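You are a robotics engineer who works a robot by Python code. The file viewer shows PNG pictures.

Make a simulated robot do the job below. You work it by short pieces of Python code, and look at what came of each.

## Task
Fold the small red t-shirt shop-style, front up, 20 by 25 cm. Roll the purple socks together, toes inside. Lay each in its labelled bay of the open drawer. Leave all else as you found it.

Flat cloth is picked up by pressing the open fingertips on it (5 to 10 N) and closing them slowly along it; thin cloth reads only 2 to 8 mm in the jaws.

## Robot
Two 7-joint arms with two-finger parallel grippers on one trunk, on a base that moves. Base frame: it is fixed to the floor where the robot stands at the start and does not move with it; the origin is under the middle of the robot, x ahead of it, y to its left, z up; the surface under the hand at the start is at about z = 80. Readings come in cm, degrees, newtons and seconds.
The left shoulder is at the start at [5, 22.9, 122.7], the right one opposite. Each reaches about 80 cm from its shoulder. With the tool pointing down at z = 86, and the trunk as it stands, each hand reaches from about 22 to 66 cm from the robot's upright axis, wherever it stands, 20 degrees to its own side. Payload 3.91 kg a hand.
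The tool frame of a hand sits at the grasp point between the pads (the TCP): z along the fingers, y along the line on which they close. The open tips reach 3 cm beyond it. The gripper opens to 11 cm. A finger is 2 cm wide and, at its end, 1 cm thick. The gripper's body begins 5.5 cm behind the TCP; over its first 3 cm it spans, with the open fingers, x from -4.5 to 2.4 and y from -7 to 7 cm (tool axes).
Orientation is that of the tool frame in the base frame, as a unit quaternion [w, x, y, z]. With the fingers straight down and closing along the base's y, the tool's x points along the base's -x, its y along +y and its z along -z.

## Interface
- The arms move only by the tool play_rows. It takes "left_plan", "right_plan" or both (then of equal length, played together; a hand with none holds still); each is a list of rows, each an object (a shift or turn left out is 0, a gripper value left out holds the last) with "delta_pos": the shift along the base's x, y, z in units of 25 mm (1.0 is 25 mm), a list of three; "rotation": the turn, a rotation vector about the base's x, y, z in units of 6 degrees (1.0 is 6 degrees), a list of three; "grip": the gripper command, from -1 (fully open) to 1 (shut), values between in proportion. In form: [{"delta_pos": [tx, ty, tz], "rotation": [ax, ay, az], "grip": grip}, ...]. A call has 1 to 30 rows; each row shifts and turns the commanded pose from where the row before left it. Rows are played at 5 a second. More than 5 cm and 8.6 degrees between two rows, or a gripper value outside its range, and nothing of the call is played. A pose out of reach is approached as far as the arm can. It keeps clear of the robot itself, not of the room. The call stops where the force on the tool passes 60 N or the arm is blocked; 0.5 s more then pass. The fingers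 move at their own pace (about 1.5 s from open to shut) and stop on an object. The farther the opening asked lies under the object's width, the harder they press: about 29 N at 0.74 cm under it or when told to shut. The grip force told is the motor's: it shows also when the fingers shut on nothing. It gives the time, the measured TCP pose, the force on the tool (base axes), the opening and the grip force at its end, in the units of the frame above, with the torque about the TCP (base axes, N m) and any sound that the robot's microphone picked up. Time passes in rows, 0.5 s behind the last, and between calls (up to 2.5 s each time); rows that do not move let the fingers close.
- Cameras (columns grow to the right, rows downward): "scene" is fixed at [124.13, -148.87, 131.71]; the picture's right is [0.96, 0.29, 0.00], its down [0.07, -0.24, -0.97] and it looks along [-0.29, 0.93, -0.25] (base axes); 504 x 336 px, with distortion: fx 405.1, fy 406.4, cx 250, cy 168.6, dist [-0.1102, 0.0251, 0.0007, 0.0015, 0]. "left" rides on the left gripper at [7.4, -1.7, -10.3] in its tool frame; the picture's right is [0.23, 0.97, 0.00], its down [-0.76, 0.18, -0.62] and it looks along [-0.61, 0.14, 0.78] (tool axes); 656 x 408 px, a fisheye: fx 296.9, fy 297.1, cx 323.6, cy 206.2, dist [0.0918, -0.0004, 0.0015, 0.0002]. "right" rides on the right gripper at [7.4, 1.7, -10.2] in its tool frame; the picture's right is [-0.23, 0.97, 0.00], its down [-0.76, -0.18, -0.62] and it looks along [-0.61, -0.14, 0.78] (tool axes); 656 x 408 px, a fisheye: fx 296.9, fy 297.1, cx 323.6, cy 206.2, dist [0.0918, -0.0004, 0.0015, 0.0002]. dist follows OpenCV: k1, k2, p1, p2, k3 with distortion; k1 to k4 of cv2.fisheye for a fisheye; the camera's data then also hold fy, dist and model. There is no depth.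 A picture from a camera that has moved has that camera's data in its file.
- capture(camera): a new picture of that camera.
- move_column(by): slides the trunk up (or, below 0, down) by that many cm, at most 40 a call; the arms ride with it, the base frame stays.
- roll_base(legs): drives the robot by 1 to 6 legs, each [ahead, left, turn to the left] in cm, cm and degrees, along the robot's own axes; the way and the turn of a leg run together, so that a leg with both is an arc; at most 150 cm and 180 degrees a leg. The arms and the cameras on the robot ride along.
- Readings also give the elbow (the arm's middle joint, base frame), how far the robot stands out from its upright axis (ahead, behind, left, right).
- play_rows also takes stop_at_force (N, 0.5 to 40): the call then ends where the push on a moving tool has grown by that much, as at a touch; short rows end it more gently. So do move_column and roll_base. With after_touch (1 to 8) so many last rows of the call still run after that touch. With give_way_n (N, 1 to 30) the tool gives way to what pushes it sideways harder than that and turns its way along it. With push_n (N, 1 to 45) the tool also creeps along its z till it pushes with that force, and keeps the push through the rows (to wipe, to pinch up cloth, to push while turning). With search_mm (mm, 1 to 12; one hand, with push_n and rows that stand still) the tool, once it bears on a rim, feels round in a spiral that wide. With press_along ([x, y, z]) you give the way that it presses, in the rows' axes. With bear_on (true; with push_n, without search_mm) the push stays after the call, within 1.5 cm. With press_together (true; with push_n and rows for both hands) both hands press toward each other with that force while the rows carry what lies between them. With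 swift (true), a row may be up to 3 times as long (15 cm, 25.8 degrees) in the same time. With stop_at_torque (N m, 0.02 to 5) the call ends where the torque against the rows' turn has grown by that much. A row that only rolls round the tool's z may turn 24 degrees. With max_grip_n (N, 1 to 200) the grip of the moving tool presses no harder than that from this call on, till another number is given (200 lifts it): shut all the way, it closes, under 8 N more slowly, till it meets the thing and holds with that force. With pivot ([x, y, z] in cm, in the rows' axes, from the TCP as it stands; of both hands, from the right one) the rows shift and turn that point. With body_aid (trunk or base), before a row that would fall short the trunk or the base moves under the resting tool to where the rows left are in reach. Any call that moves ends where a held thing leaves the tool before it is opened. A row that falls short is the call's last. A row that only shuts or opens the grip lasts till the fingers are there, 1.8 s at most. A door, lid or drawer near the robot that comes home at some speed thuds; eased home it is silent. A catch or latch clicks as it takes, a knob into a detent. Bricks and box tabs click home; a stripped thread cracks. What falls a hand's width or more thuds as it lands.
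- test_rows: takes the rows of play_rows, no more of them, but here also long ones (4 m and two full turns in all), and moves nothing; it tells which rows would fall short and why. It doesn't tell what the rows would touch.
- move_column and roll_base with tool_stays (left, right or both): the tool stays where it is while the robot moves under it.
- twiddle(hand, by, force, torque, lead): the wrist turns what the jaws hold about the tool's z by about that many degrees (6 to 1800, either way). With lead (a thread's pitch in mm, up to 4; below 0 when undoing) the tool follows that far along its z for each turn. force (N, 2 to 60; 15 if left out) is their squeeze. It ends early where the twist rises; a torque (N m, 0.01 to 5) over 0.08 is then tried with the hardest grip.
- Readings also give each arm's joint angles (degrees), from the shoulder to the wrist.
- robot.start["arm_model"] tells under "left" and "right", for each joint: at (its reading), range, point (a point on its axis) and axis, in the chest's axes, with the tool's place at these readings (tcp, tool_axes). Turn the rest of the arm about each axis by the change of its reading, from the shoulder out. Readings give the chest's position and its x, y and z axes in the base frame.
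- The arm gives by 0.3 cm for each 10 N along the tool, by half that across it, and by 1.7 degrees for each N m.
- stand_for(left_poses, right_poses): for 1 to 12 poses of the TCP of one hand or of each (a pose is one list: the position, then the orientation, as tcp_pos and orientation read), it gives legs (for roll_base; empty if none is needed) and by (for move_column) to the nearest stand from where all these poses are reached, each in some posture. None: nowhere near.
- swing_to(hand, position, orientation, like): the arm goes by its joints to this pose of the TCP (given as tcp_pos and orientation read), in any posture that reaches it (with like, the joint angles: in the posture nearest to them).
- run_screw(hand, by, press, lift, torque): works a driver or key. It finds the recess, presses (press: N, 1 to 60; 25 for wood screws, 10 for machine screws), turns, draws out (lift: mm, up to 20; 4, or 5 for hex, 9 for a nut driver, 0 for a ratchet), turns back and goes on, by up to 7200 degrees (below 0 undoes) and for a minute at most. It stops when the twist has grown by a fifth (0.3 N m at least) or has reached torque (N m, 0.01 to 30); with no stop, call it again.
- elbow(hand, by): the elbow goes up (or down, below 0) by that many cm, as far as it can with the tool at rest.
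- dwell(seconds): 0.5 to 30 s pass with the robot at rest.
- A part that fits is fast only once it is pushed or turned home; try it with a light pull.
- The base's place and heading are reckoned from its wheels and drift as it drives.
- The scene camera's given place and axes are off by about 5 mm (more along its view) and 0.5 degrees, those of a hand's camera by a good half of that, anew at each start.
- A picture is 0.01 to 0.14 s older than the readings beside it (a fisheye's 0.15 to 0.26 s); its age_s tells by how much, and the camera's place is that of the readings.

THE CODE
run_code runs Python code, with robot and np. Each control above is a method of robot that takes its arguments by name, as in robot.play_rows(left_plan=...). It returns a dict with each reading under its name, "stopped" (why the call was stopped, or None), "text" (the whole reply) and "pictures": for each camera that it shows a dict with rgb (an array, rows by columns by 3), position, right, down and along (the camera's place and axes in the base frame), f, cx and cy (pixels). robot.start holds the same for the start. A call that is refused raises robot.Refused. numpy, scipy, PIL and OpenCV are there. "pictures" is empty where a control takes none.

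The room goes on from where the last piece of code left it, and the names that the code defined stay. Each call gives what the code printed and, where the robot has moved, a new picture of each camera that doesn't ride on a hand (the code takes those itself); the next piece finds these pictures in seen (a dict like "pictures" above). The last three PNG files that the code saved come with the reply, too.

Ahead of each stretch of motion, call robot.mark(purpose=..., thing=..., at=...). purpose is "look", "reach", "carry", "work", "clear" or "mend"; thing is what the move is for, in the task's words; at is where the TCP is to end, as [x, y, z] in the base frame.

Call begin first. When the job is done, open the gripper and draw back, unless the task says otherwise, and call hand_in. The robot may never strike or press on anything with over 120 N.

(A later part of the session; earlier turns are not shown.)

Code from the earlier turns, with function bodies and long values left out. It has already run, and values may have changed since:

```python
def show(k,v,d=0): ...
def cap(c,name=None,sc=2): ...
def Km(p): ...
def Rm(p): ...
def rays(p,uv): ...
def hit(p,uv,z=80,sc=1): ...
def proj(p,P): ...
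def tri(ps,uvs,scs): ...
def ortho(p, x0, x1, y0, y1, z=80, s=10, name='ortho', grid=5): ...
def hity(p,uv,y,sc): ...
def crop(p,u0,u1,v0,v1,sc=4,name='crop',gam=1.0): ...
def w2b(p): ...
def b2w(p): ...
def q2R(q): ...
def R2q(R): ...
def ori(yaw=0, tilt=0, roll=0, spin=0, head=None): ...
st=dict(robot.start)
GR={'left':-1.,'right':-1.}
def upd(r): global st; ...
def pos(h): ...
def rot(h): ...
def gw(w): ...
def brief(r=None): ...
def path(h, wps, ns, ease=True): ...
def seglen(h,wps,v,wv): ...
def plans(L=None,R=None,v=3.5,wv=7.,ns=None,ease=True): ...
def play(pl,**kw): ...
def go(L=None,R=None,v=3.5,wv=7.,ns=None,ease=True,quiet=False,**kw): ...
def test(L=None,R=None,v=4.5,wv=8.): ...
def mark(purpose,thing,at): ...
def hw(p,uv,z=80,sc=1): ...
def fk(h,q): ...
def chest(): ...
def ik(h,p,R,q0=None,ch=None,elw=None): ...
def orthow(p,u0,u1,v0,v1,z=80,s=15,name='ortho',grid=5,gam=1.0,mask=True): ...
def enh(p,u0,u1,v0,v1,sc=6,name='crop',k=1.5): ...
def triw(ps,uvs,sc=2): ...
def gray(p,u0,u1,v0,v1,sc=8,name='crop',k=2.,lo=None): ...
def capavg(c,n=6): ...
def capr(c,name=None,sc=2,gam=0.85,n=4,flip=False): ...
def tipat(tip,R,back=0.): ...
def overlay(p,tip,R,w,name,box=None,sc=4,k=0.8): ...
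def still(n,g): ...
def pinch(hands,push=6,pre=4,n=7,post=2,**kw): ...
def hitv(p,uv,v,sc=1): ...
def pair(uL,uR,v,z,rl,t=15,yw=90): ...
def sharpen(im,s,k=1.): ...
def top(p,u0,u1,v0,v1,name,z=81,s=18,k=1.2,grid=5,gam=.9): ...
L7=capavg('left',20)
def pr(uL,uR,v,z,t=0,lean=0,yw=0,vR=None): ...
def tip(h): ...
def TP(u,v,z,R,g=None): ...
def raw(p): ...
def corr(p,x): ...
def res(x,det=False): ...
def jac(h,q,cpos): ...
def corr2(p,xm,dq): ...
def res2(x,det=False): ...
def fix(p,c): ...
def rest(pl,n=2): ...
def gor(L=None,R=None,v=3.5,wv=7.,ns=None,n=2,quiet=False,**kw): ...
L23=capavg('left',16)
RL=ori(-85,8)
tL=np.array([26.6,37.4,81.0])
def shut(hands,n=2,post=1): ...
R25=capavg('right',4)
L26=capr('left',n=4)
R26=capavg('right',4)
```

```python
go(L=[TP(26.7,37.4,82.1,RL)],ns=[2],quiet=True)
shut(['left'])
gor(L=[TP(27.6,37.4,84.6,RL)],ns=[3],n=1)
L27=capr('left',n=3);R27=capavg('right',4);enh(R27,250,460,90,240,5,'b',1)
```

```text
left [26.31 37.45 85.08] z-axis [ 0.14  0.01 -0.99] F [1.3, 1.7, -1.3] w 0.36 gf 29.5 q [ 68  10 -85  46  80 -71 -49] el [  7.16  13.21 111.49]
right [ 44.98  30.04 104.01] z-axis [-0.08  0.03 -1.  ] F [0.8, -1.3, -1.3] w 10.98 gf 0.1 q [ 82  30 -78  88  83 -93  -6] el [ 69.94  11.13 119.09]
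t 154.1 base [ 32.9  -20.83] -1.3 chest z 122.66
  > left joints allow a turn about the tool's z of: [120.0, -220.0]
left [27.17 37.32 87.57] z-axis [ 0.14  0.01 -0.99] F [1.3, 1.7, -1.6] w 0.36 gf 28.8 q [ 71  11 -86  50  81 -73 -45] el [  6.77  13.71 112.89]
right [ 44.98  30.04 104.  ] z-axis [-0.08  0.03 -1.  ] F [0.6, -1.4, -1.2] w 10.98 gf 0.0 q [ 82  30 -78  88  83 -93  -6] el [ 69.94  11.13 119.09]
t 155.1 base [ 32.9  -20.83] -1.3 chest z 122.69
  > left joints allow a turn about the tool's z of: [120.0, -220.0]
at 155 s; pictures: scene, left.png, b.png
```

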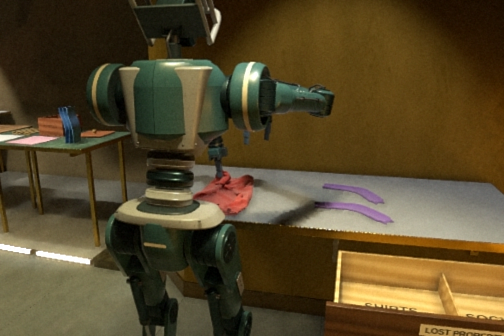

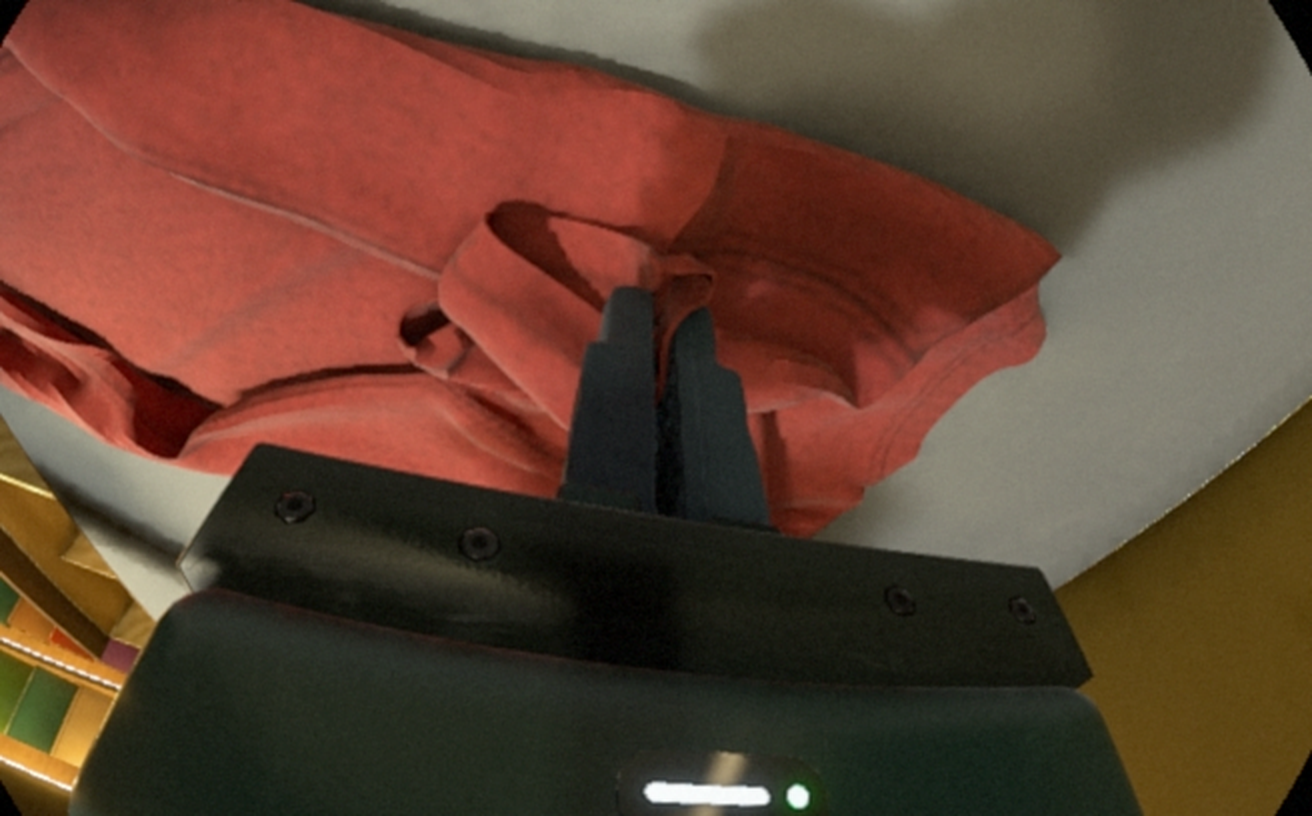

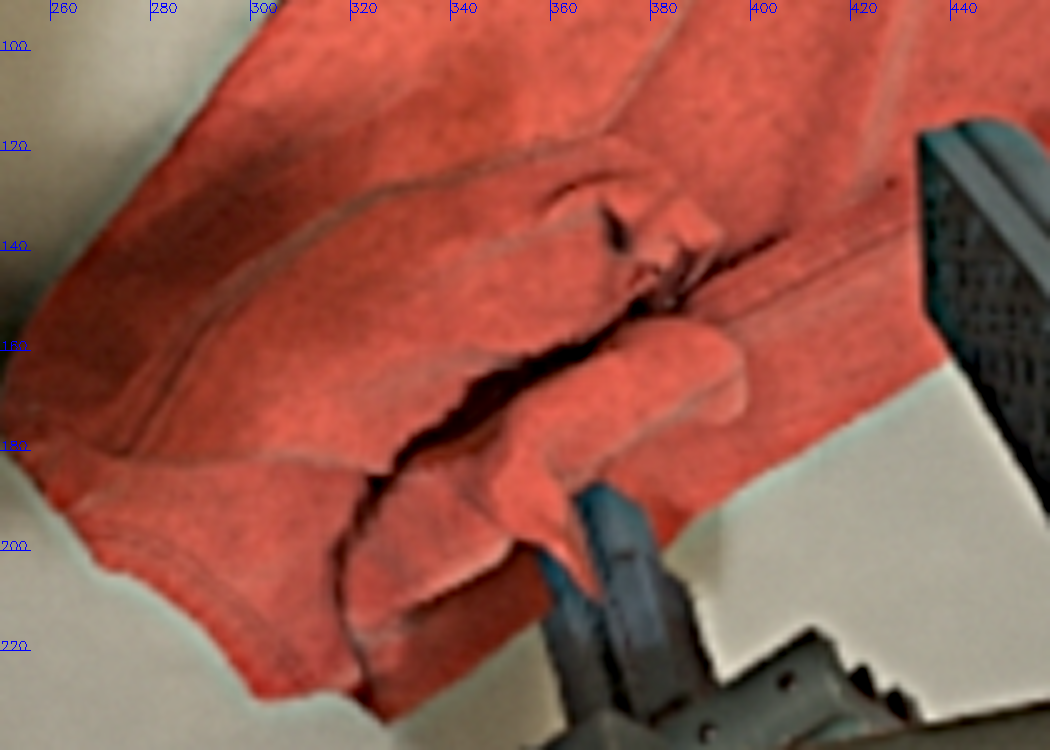

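```python
Ra=ori(-85,-6,12)
Lw=[TP(30.5,37.9,86,ori(-85,3,5)),TP(33.6,38.4,84.8,ori(-85,-3,10)),TP(35.0,38.6,82.8,Ra)]
mark('work','red t-shirt left sleeve',Lw[-1][0])
test(Lw)
gor(L=Lw,v=1.8,n=1)
L28=capr('left',n=3);top(L28,16,46,22,54,'a',z=81.3,s=26,grid=1)
```

```text
every row is in reach
left [35.32 37.99 85.75] z-axis [-0.13  0.2  -0.97] F [1.0, 1.2, -1.5] w 0.33 gf 28.9 q [ 71 -12 -95  30  67 -71 -35] el [ 18.83  12.6  112.9 ]
right [ 44.95  30.06 104.  ] z-axis [-0.08  0.03 -1.  ] F [0.7, -1.1, -1.3] w 10.98 gf 0.0 q [ 82  30 -78  88  83 -93  -6] el [ 69.94  11.13 119.09]
t 157.2 base [ 32.89 -20.83] -1.3 chest z 122.69
  > left joints allow a turn about the tool's z of: [130.0, -210.0]
at 157 s; pictures: scene, left.png, a.png
```

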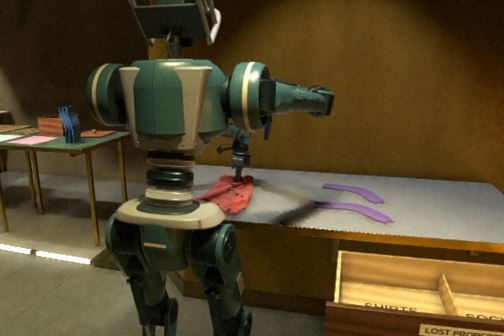

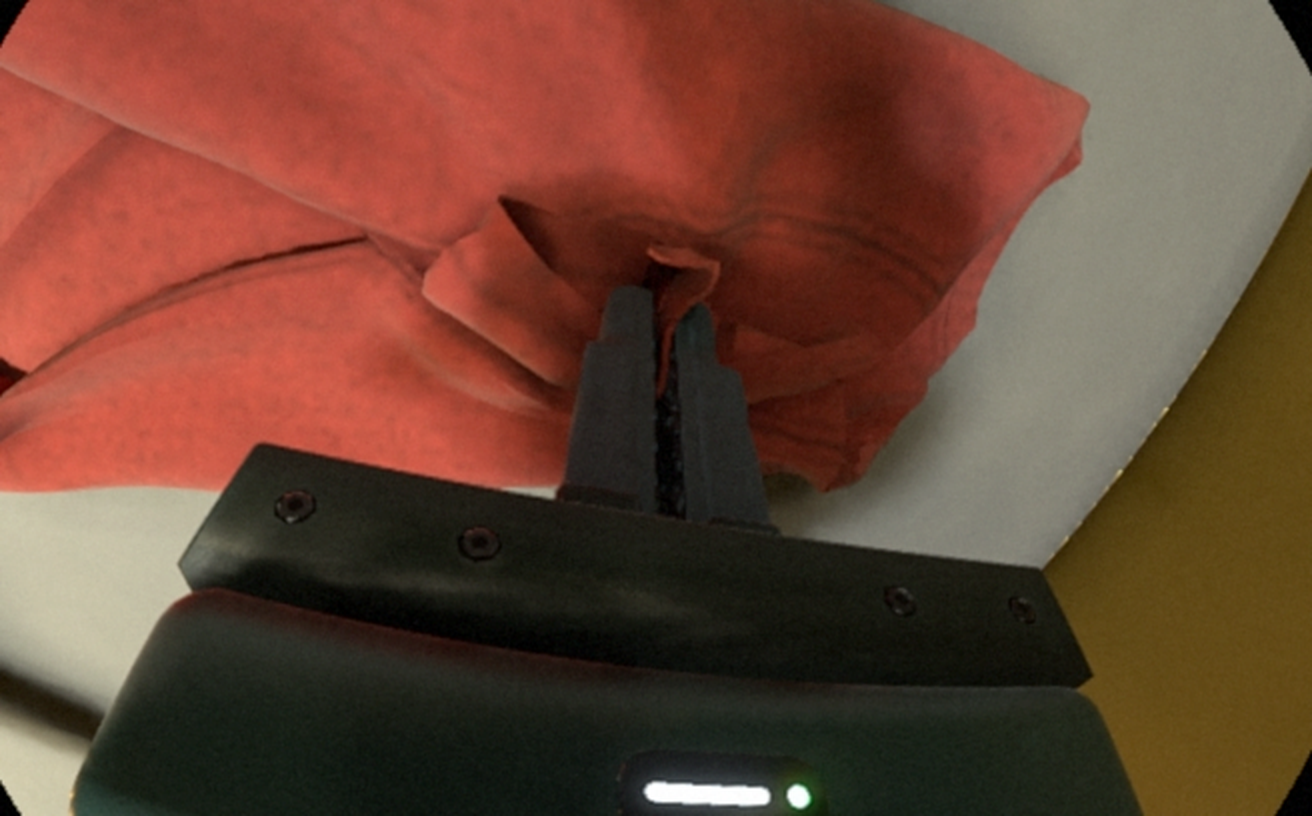

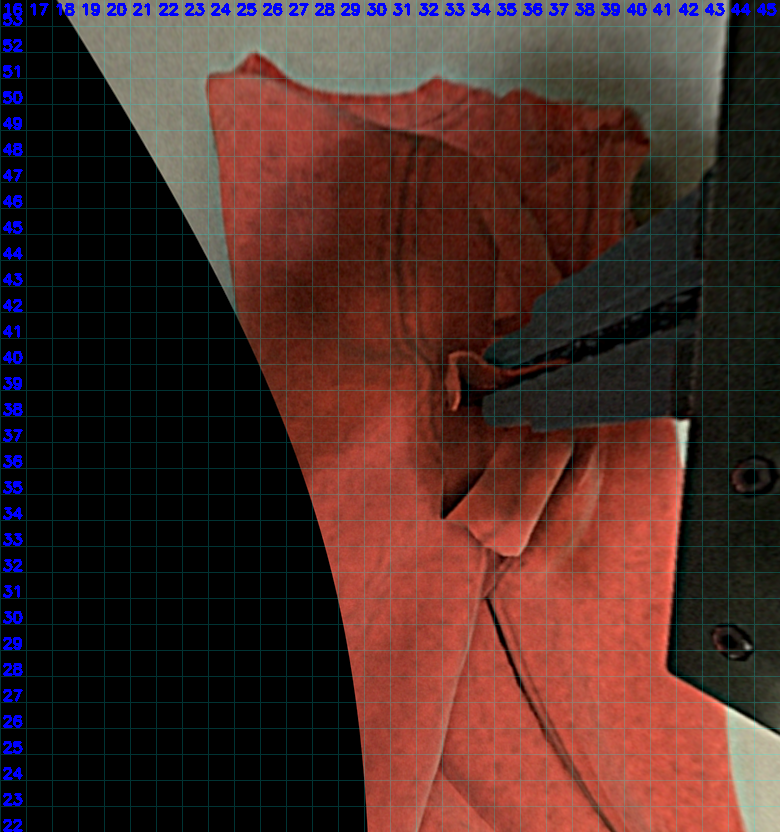

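```python
Rb=ori(-75,22,5)
Lw=[TP(32,38.4,87.5,ori(-85,0,10)),TP(24,38,91,ori(-82,10,8)),TP(15.5,37.6,87.8,ori(-78,18,6)),TP(11.5,37.3,83.5,Rb),TP(10.2,37.2,81.3,Rb)]
mark('mend','red t-shirt left sleeve',Lw[-1][0])
test(Lw)
gor(L=Lw,v=2.4,n=1)
L29=capr('left',n=3);R29=capavg('right',4);top(R29,2,52,0,56,'b',z=81.3);
```

```text
every row is in reach
left [ 9.27 36.64 84.12] z-axis [ 0.34  0.17 -0.92] F [1.6, 1.2, -0.4] w 0.36 gf 29.1 q [ 60  40 -78  64  89 -56 -58] el [ -7.88   6.69 110.7 ]
right [ 44.98  30.06 104.01] z-axis [-0.08  0.03 -1.  ] F [1.0, -1.5, -1.3] w 10.98 gf 0.1 q [ 82  30 -78  88  83 -93  -6] el [ 69.94  11.13 119.09]
t 160.4 base [ 32.9  -20.82] -1.3 chest z 122.68
  > left joints allow a turn about the tool's z of: [110.0, -230.0]
at 161 s; pictures: scene, left.png, b.png
```

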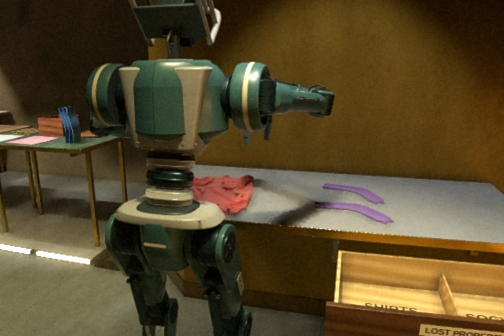

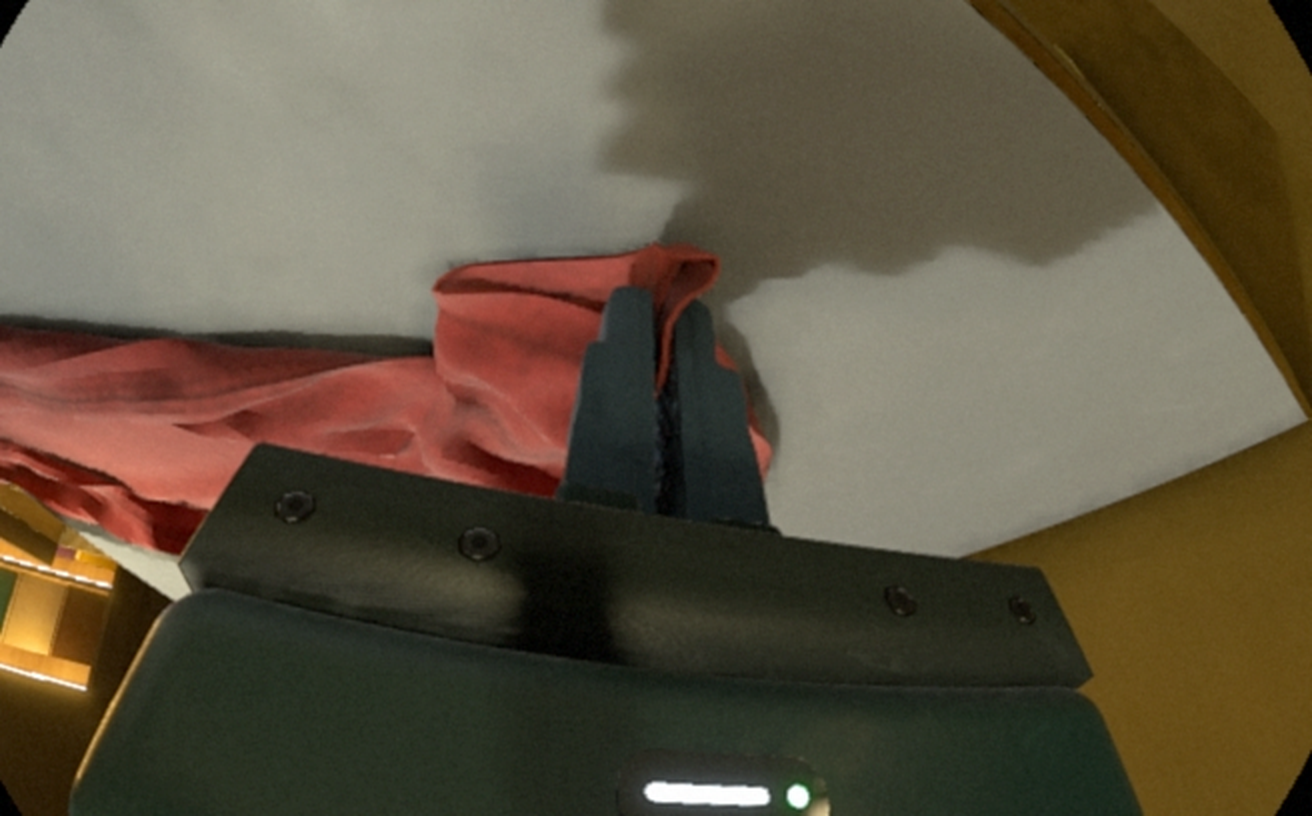

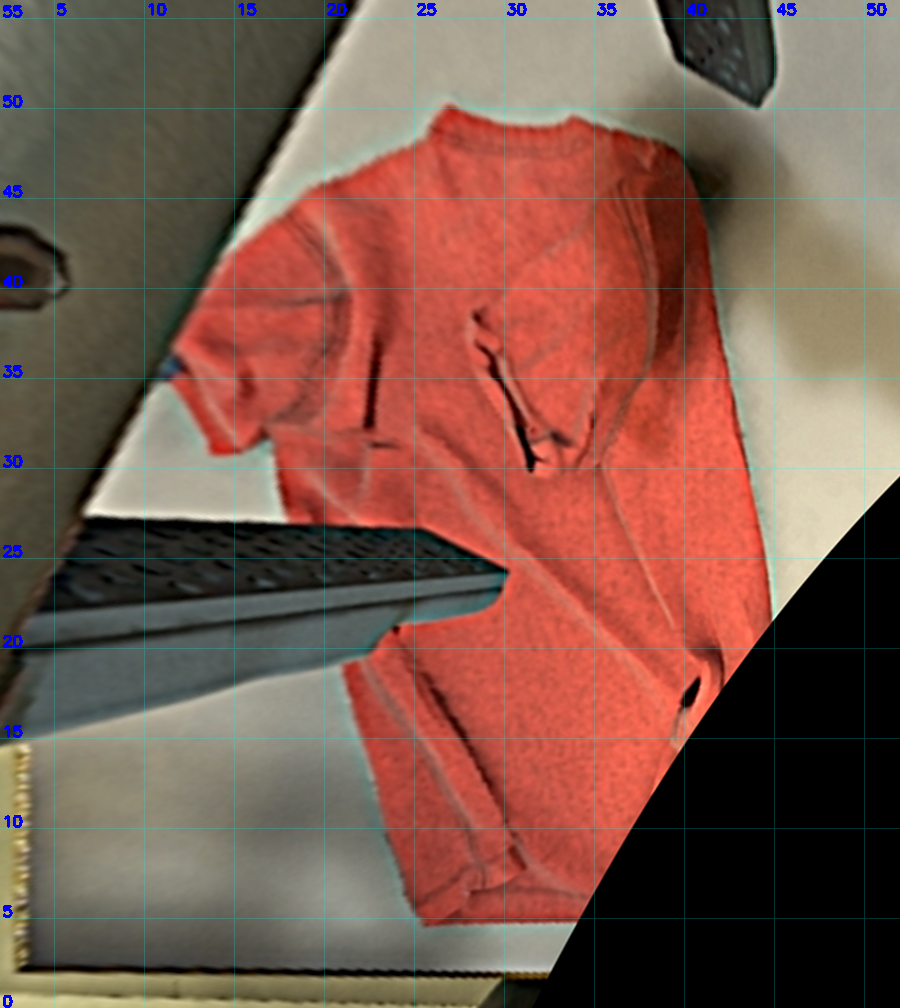

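```python
go(L=[TP(9.0,37.0,81.0,Rb)],ns=[2],quiet=True)
go(L=[TP(9.0,37.0,81.1,Rb,gw(3))],ns=[3],quiet=True)
RL=ori(28,3);tL=np.array([11.3,34.2,80])
mark('reach','red t-shirt left sleeve',tipat(tL,RL))
gor(L=[TP(8.7,36.8,85,Rb,gw(3.2)),(tipat(tL,RL,6),RL,gw(3.8))],wv=8,n=1)
L30=capavg('left',4);overlay(L30,tL,RL,3.8,'a');top(L30,2,30,24,50,'b',z=81,s=30,grid=1);
```

```text
left [11.59 33.65 88.85] z-axis [-0.03  0.04 -1.  ] F [0.3, -1.4, 0.6] w 3.87 gf 0.0 q [ 66  35 -78  76  69 -82  69] el [ -5.77   8.96 112.2 ]
right [ 44.97  30.06 104.  ] z-axis [-0.08  0.03 -1.  ] F [0.8, -1.4, -1.3] w 10.98 gf 0.0 q [ 82  30 -78  88  83 -93  -6] el [ 69.94  11.13 119.09]
t 167.3 base [ 32.9  -20.83] -1.3 chest z 122.65
  > left joints allow a turn about the tool's z of: [240.0, -160.0]
at 167 s; pictures: scene, a.png, b.png
```

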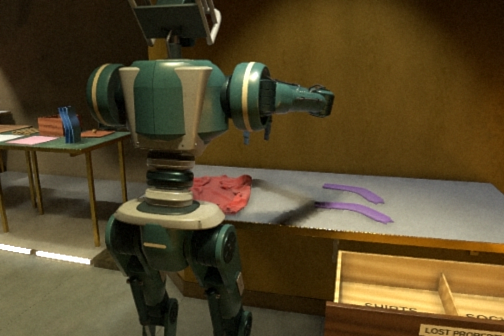

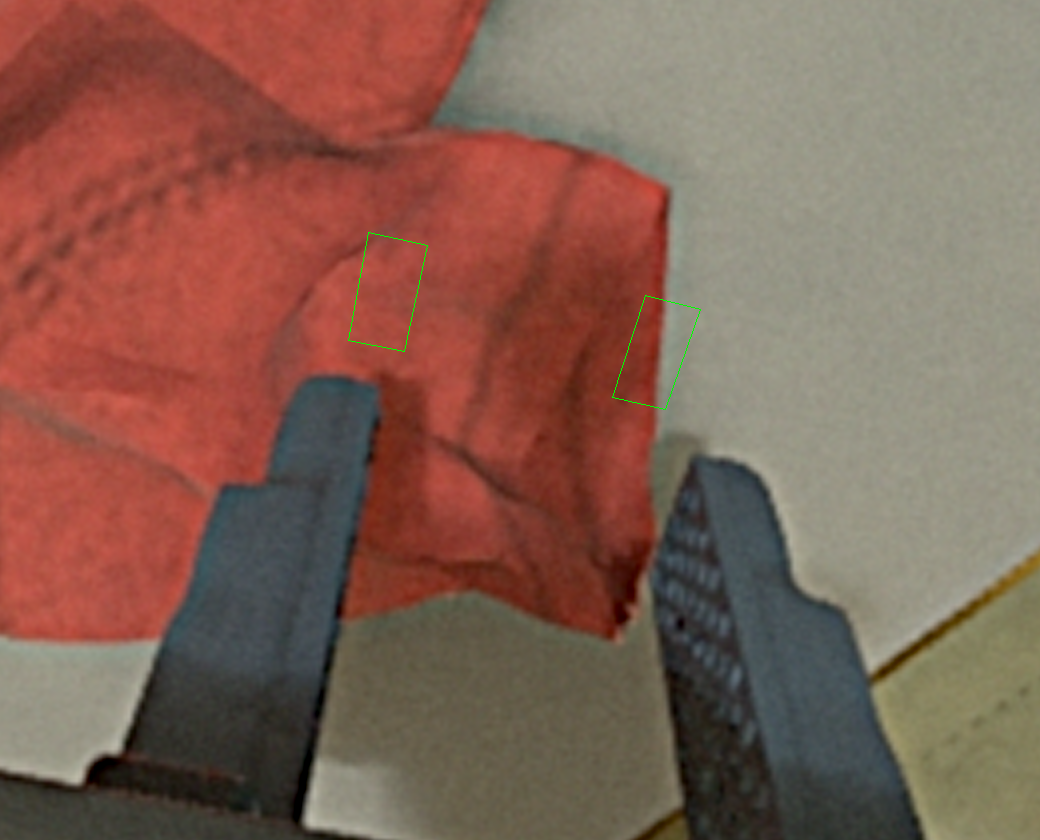

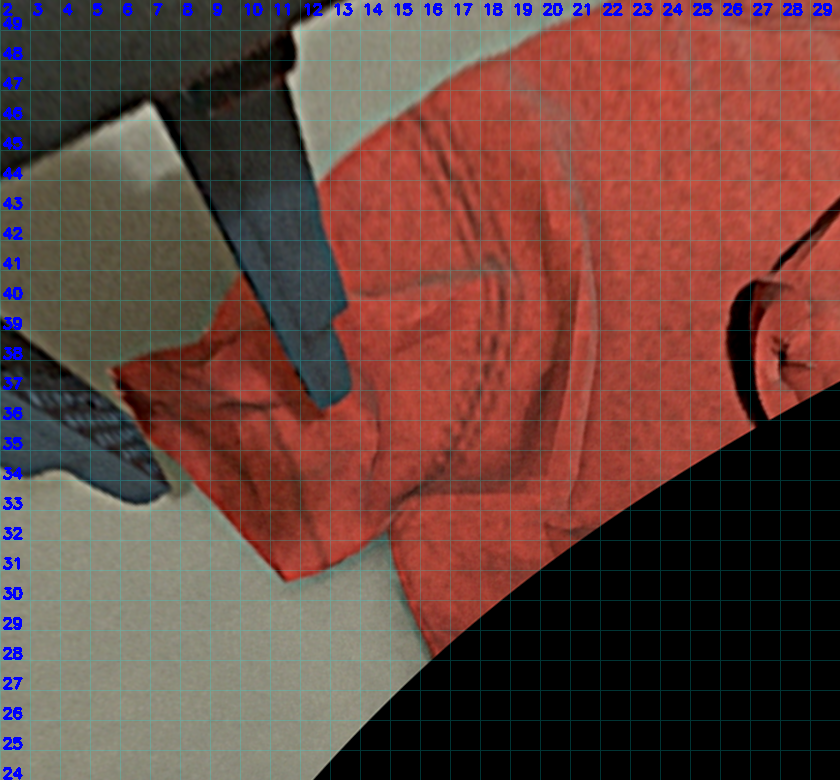

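```python
RL=ori(36,3);tL=np.array([9.8,35.0,80])
go(L=[(tipat(tL,RL,3),RL,gw(4.2)),(tipat(tL,RL,0.8),RL,gw(4.2))],ns=[2,2],quiet=True)
pinch(['left'],push=6,pre=2,n=3,post=2)
Lw=[TP(10.1,35,81.6,ori(33,3,-2)),TP(12,35.2,85.5,ori(25,6,-3)),TP(16.5,35.6,89.3,ori(12,9,0)),TP(23,36.2,90,ori(-3,13,7)),TP(29,36.8,87.3,ori(-16,16,13)),TP(32.6,37.1,82.9,ori(-24,17,18))]
r=test(Lw)
if 'every row' in r['text'] and st['left_gripper_width']>0.12:
    mark('work','red t-shirt left sleeve',Lw[-1][0])
    gor(L=Lw,v=2.0,wv=6,n=1)
    L31=capr('left',n=4);R31=capavg('right',4);top(L31,12,46,20,54,'a',z=81.2,s=26,grid=1);top(R31,12,52,0,56,'b',z=81.3);
```

```text
left [ 9.99 34.96 83.64] z-axis [-0.03  0.05 -1.  ] F [0.8, -2.6, 5.9] w 0.54 gf 6.4 q [ 62  32 -80  65  68 -75  71] el [ -4.26   9.09 110.4 ]
right [ 45.    30.02 104.02] z-axis [-0.08  0.03 -1.  ] F [0.4, -1.6, -1.4] w 10.98 gf 0.0 q [ 82  30 -78  88  83 -93  -6] el [ 69.94  11.13 119.09]
t 175.7 base [ 32.9  -20.83] -1.3 chest z 122.64
  > left joints allow a turn about the tool's z of: [240.0, -150.0]
every row is in reach
left [32.91 35.85 85.32] z-axis [-0.15  0.39 -0.91] F [0.1, -0.1, -1.0] w 0.48 gf 4.6 q [ 69   2 -96  60  49 -73  42] el [ 11.37  13.27 111.4 ]
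right [ 44.99  30.07 104.  ] z-axis [-0.08  0.03 -1.  ] F [0.8, -1.6, -1.1] w 10.98 gf 0.1 q [ 82  30 -78  88  83 -93  -6] el [ 69.94  11.13 119.09]
t 179.8 base [ 32.9  -20.82] -1.3 chest z 122.61
  > left joints allow a turn about the tool's z of: [220.0, -170.0]
at 180 s; pictures: scene, left.png, a.png, b.png
```

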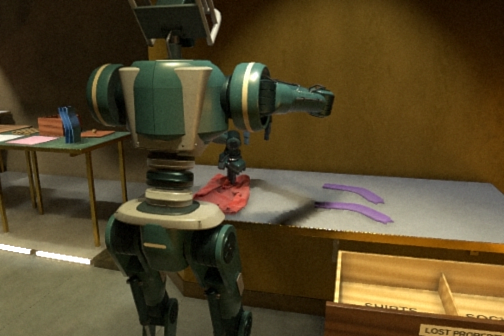

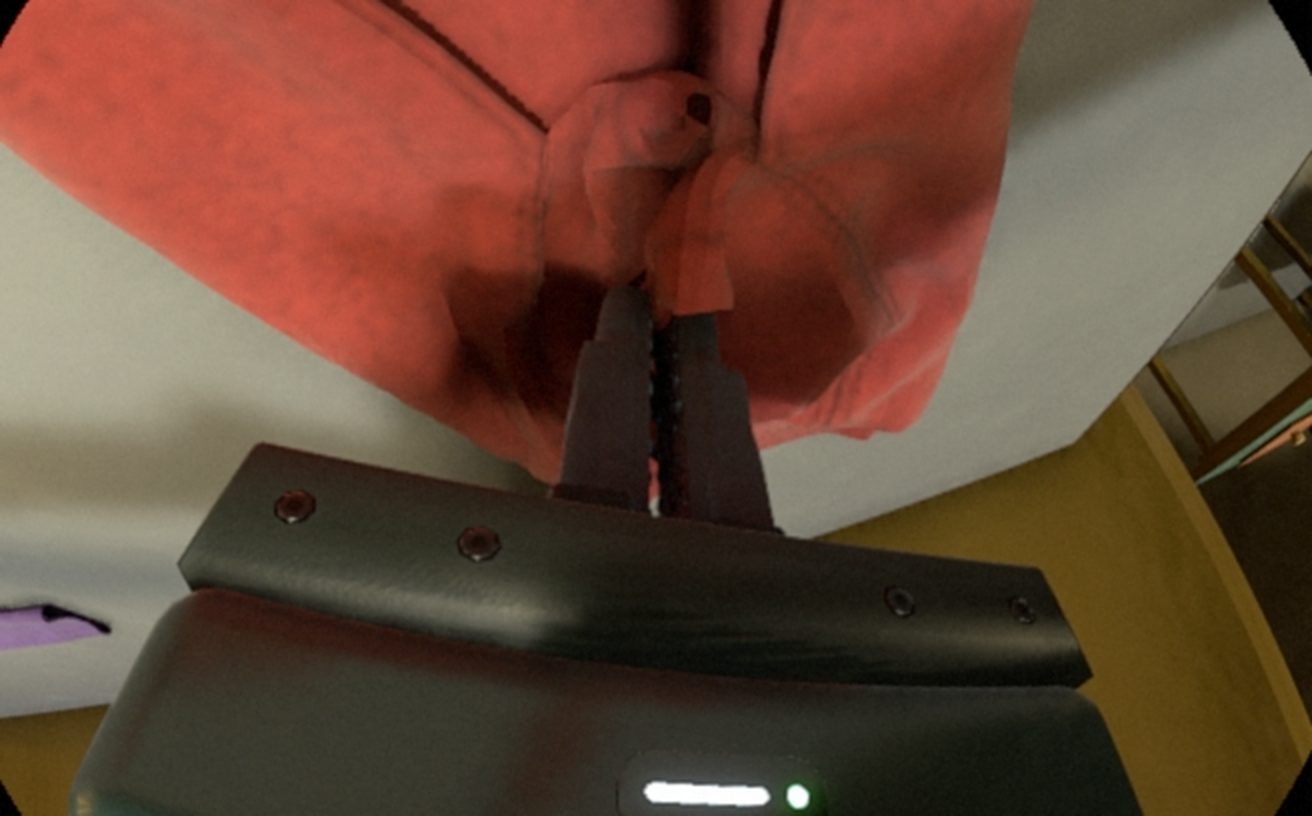

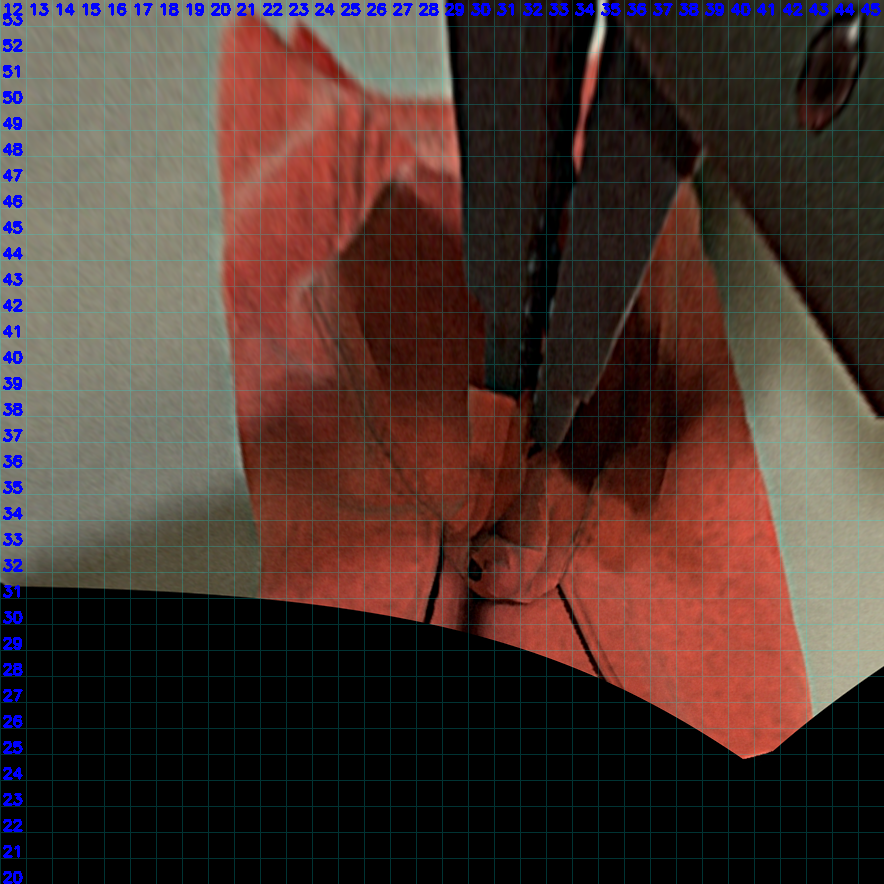

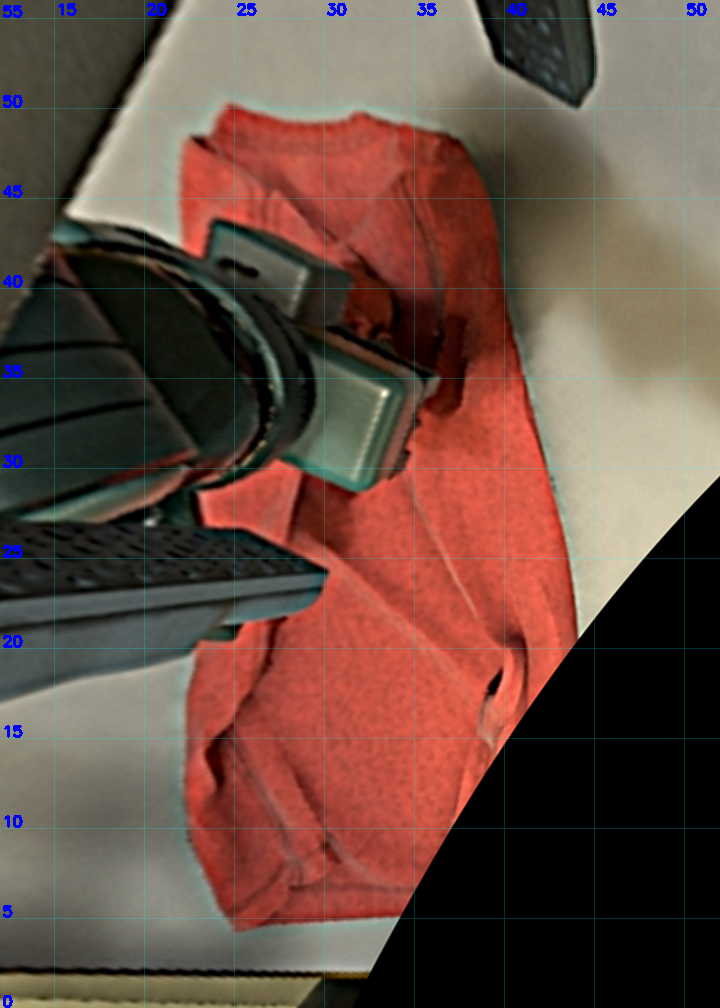

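```python
Ra=ori(-24,17,20)
mark('work','red t-shirt left sleeve',[31,37,85])
go(L=[TP(30.9,38.2,82.5,Ra)],ns=[3],quiet=True)
go(L=[TP(31.7,37.8,82.7,Ra,gw(2.0))],ns=[3],quiet=True)
mark('clear','red t-shirt left sleeve',[20,34,102])
gor(L=[TP(34.6,36.8,82.8,Ra,gw(2.0)),TP(35,36.6,87,Ra,gw(2.5)),TP(28,35,94,ori(-25,14,8),gw(5)),([21,31,103],ori(-45,0),-1)],ns=[4,2,3,5])
L32=capr('left',n=6);R32=capavg('right',6);top(L32,12,52,14,56,'a',z=81.3,s=22);top(R32,12,52,0,56,'b',z=81.3);
```

```text
left [34.74 35.74 85.55] z-axis [-0.18  0.4  -0.9 ] F [0.3, 0.2, -1.0] w 1.98 gf 0.0 q [ 69  -2 -96  56  48 -75  42] el [ 13.65  13.05 111.29]
right [ 44.98  30.06 104.  ] z-axis [-0.08  0.03 -1.  ] F [0.9, -1.8, -1.2] w 10.98 gf 0.0 q [ 82  30 -78  88  83 -93  -6] el [ 69.94  11.13 119.09]
t 183.5 base [ 32.9  -20.82] -1.3 chest z 122.61
  > left hand out of reach, approached as far as the arm can: row 4 (row 4: the arm would meet the other arm; short by 0.3 cm and 0.0 degrees)
  > left joints allow a turn about the tool's z of: [220.0, -160.0]
at 184 s; pictures: scene, left.png, a.png, b.png
```

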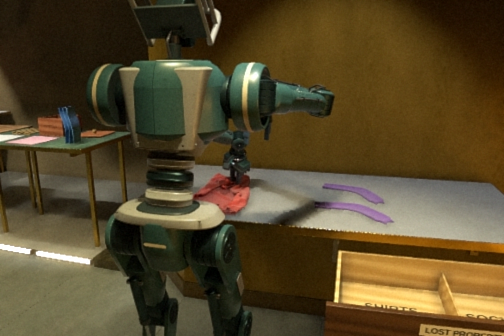

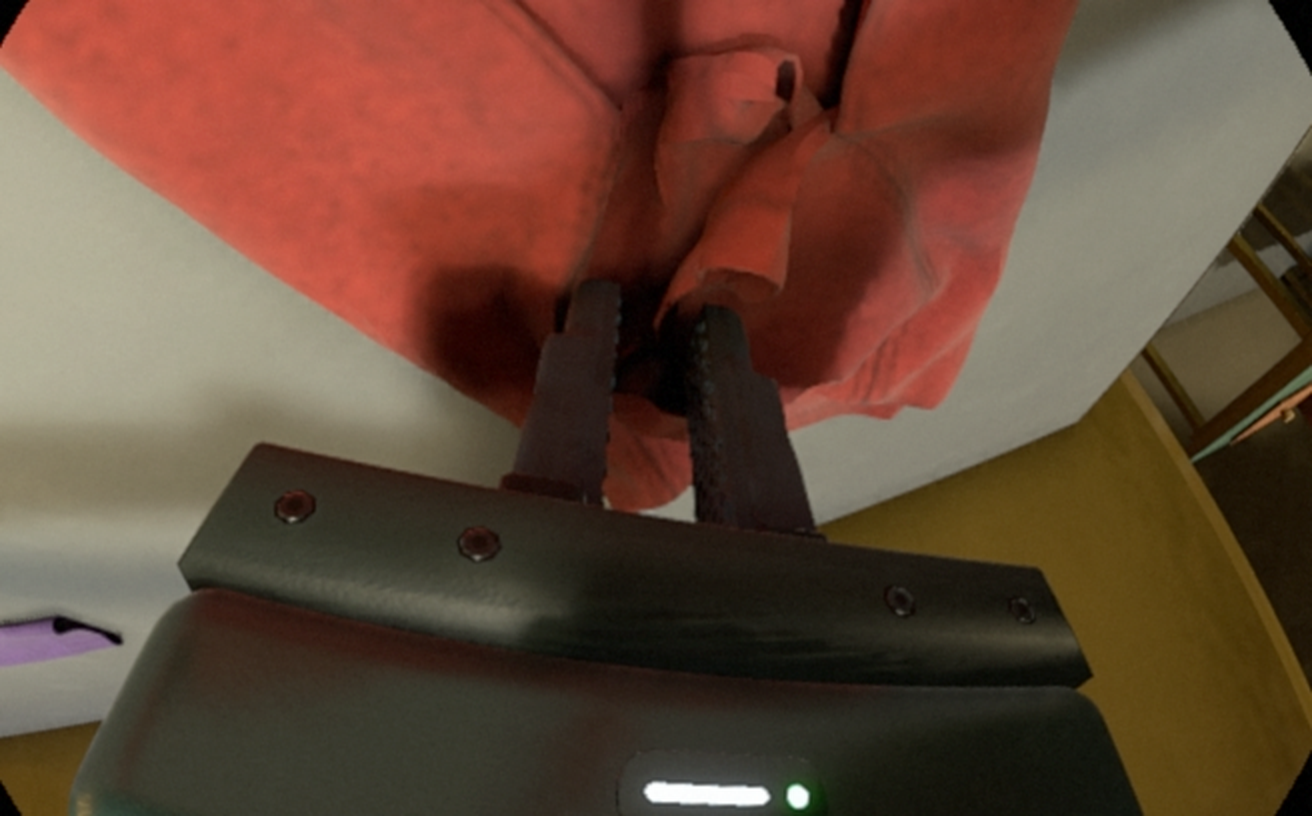

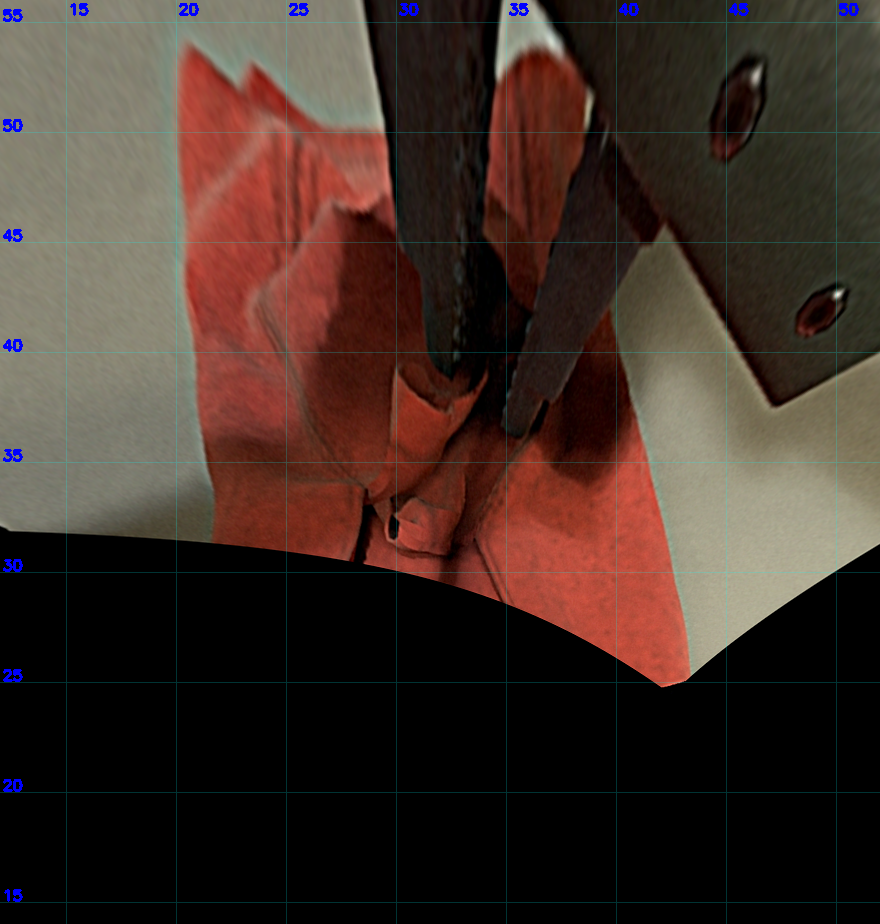

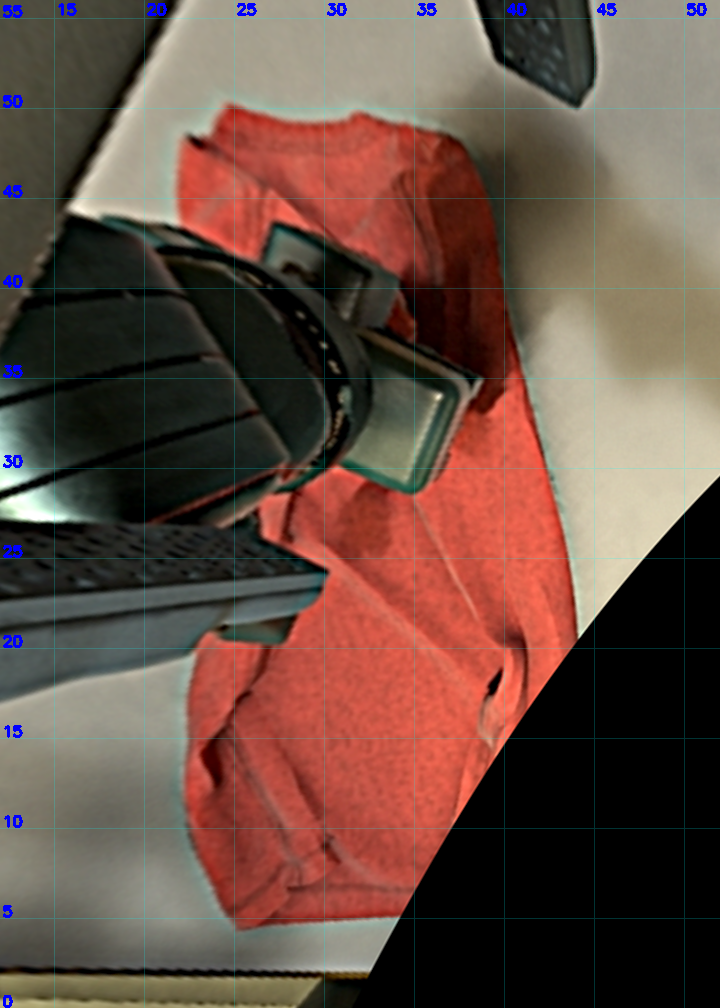

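```python
Rb=ori(-24,17,8)
Lw=[TP(34.8,36.8,82.7,ori(-24,17,14),gw(2.0)),TP(37.6,36.2,82.7,Rb,gw(2.0)),TP(37.6,36.2,87,Rb,gw(2.5)),TP(29,35,94,ori(-25,14,4),gw(5)),([20,33,102],ori(-45,0),-1)]
Rw=[([48,31,104],ori(60,5),-1),([50,32,104],ori(55,5),-1),([50,32,104],ori(55,5),-1),([48,33,103],ori(50,3),-1),([44,34,102],ori(45,0),-1)]
r=robot.test_rows(**plans(Lw,Rw,ns=[2,3,2,3,5]));print(r['text'])
if 'every row' in r['text']:
    gor(L=Lw,R=Rw,ns=[2,3,2,3,5])
    L32=capr('left',n=6);R32=capavg('right',6);top(L32,12,52,14,56,'a',z=81.3,s=22);top(R32,12,52,14,56,'b',z=81.3,s=22);
```

```text
every row is in reach
left [ 19.95  33.01 101.94] z-axis [ 0.  0. -1.] F [0.7, 0.9, -0.9] w 11.01 gf 0.0 q [ 82  28 -80  79  81 -95   6] el [ -2.07  12.69 118.8 ]
right [ 43.98  34.03 102.  ] z-axis [ 0.  0. -1.] F [1.0, -1.3, -1.6] w 10.98 gf 0.1 q [ 82  20 -79  72  80 -95   5] el [ 65.33  12.97 118.6 ]
t 187.2 base [ 32.9  -20.83] -1.3 chest z 122.63
  > left joints allow a turn about the tool's z of: [170.0, -170.0]
  > right joints allow a turn about the tool's z of: [170.0, -170.0]
at 187 s; pictures: scene, left.png, a.png, b.png
```

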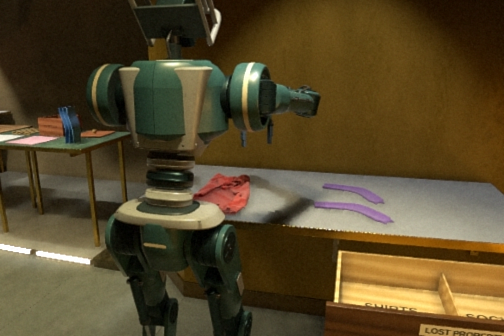

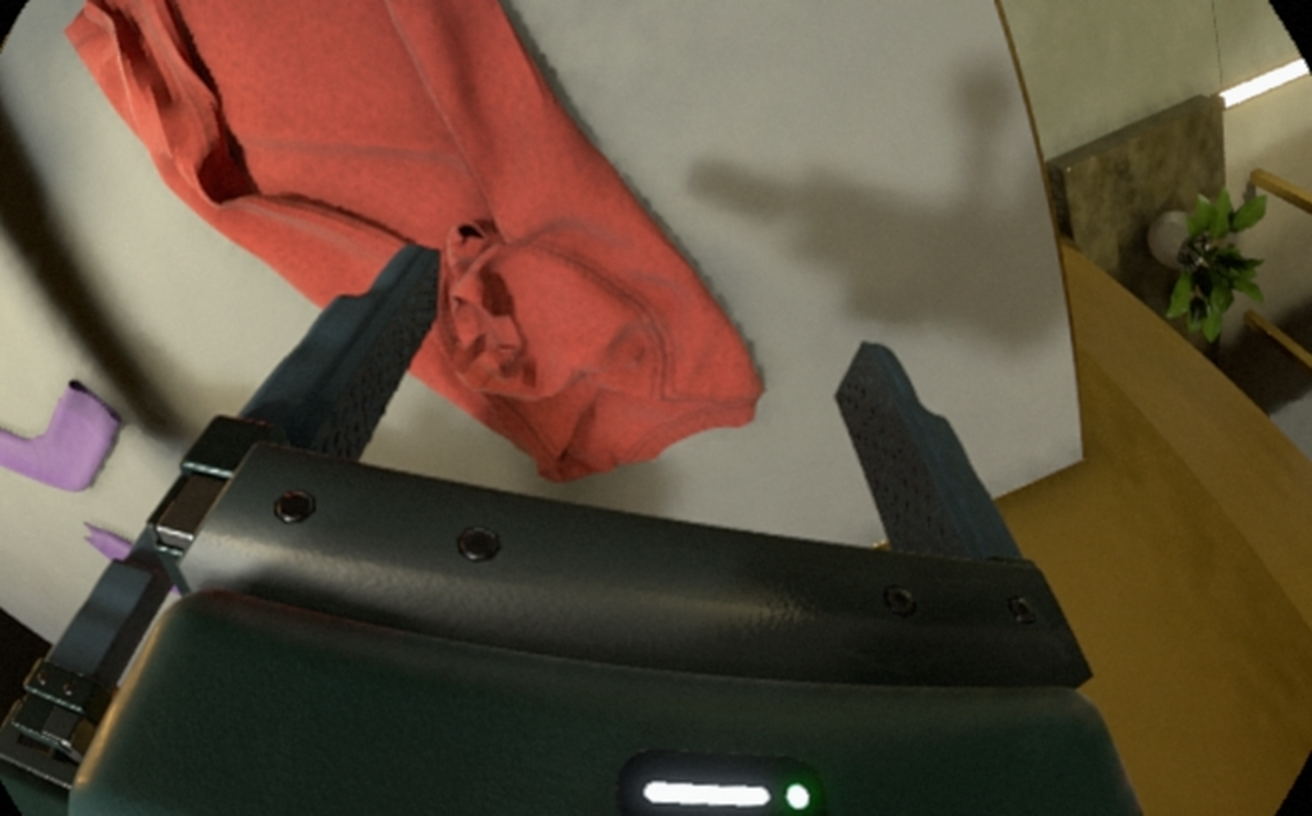

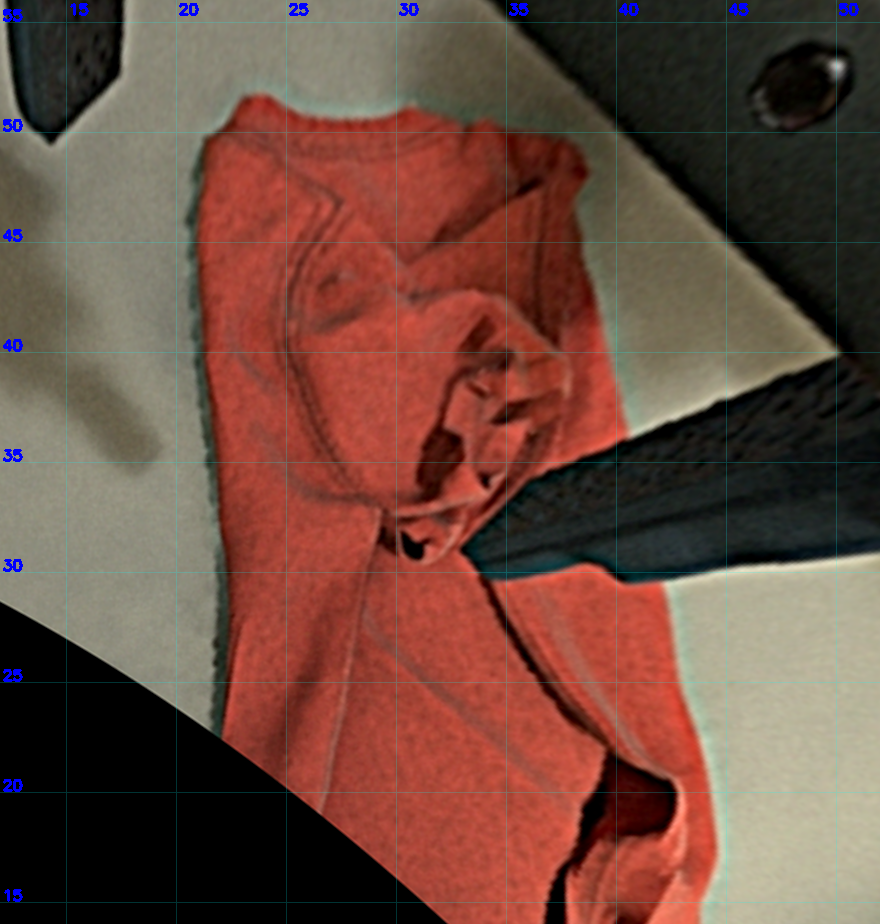

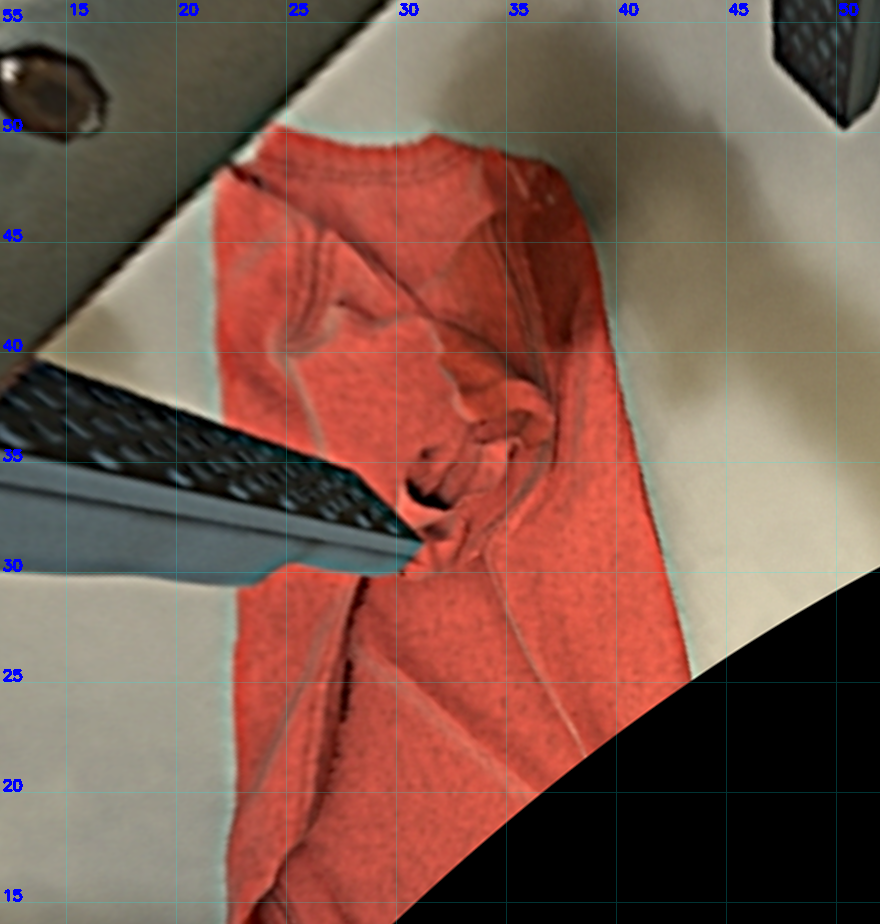

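```python
brief()
S33=capavg('scene',10);enh(S33,310,504,225,336,6,'a',.5)
enh(L23,0,110,120,330,5,'b',.5)
def refix(p,c): return fix(raw(p),c)
L7b=refix(L7,'left');enh(L7b,40,170,140,230,7,'c',.5)
```

```text
left [ 19.95  33.01 101.94] z-axis [ 0.  0. -1.] F [0.7, 0.9, -0.9] w 11.01 gf 0.0 q [ 82  28 -80  79  81 -95   6] el [ -2.07  12.69 118.8 ]
right [ 43.98  34.03 102.  ] z-axis [ 0.  0. -1.] F [1.0, -1.3, -1.6] w 10.98 gf 0.1 q [ 82  20 -79  72  80 -95   5] el [ 65.33  12.97 118.6 ]
t 187.2 base [ 32.9  -20.83] -1.3 chest z 122.63
at 187 s; pictures: a.png, b.png, c.png
```

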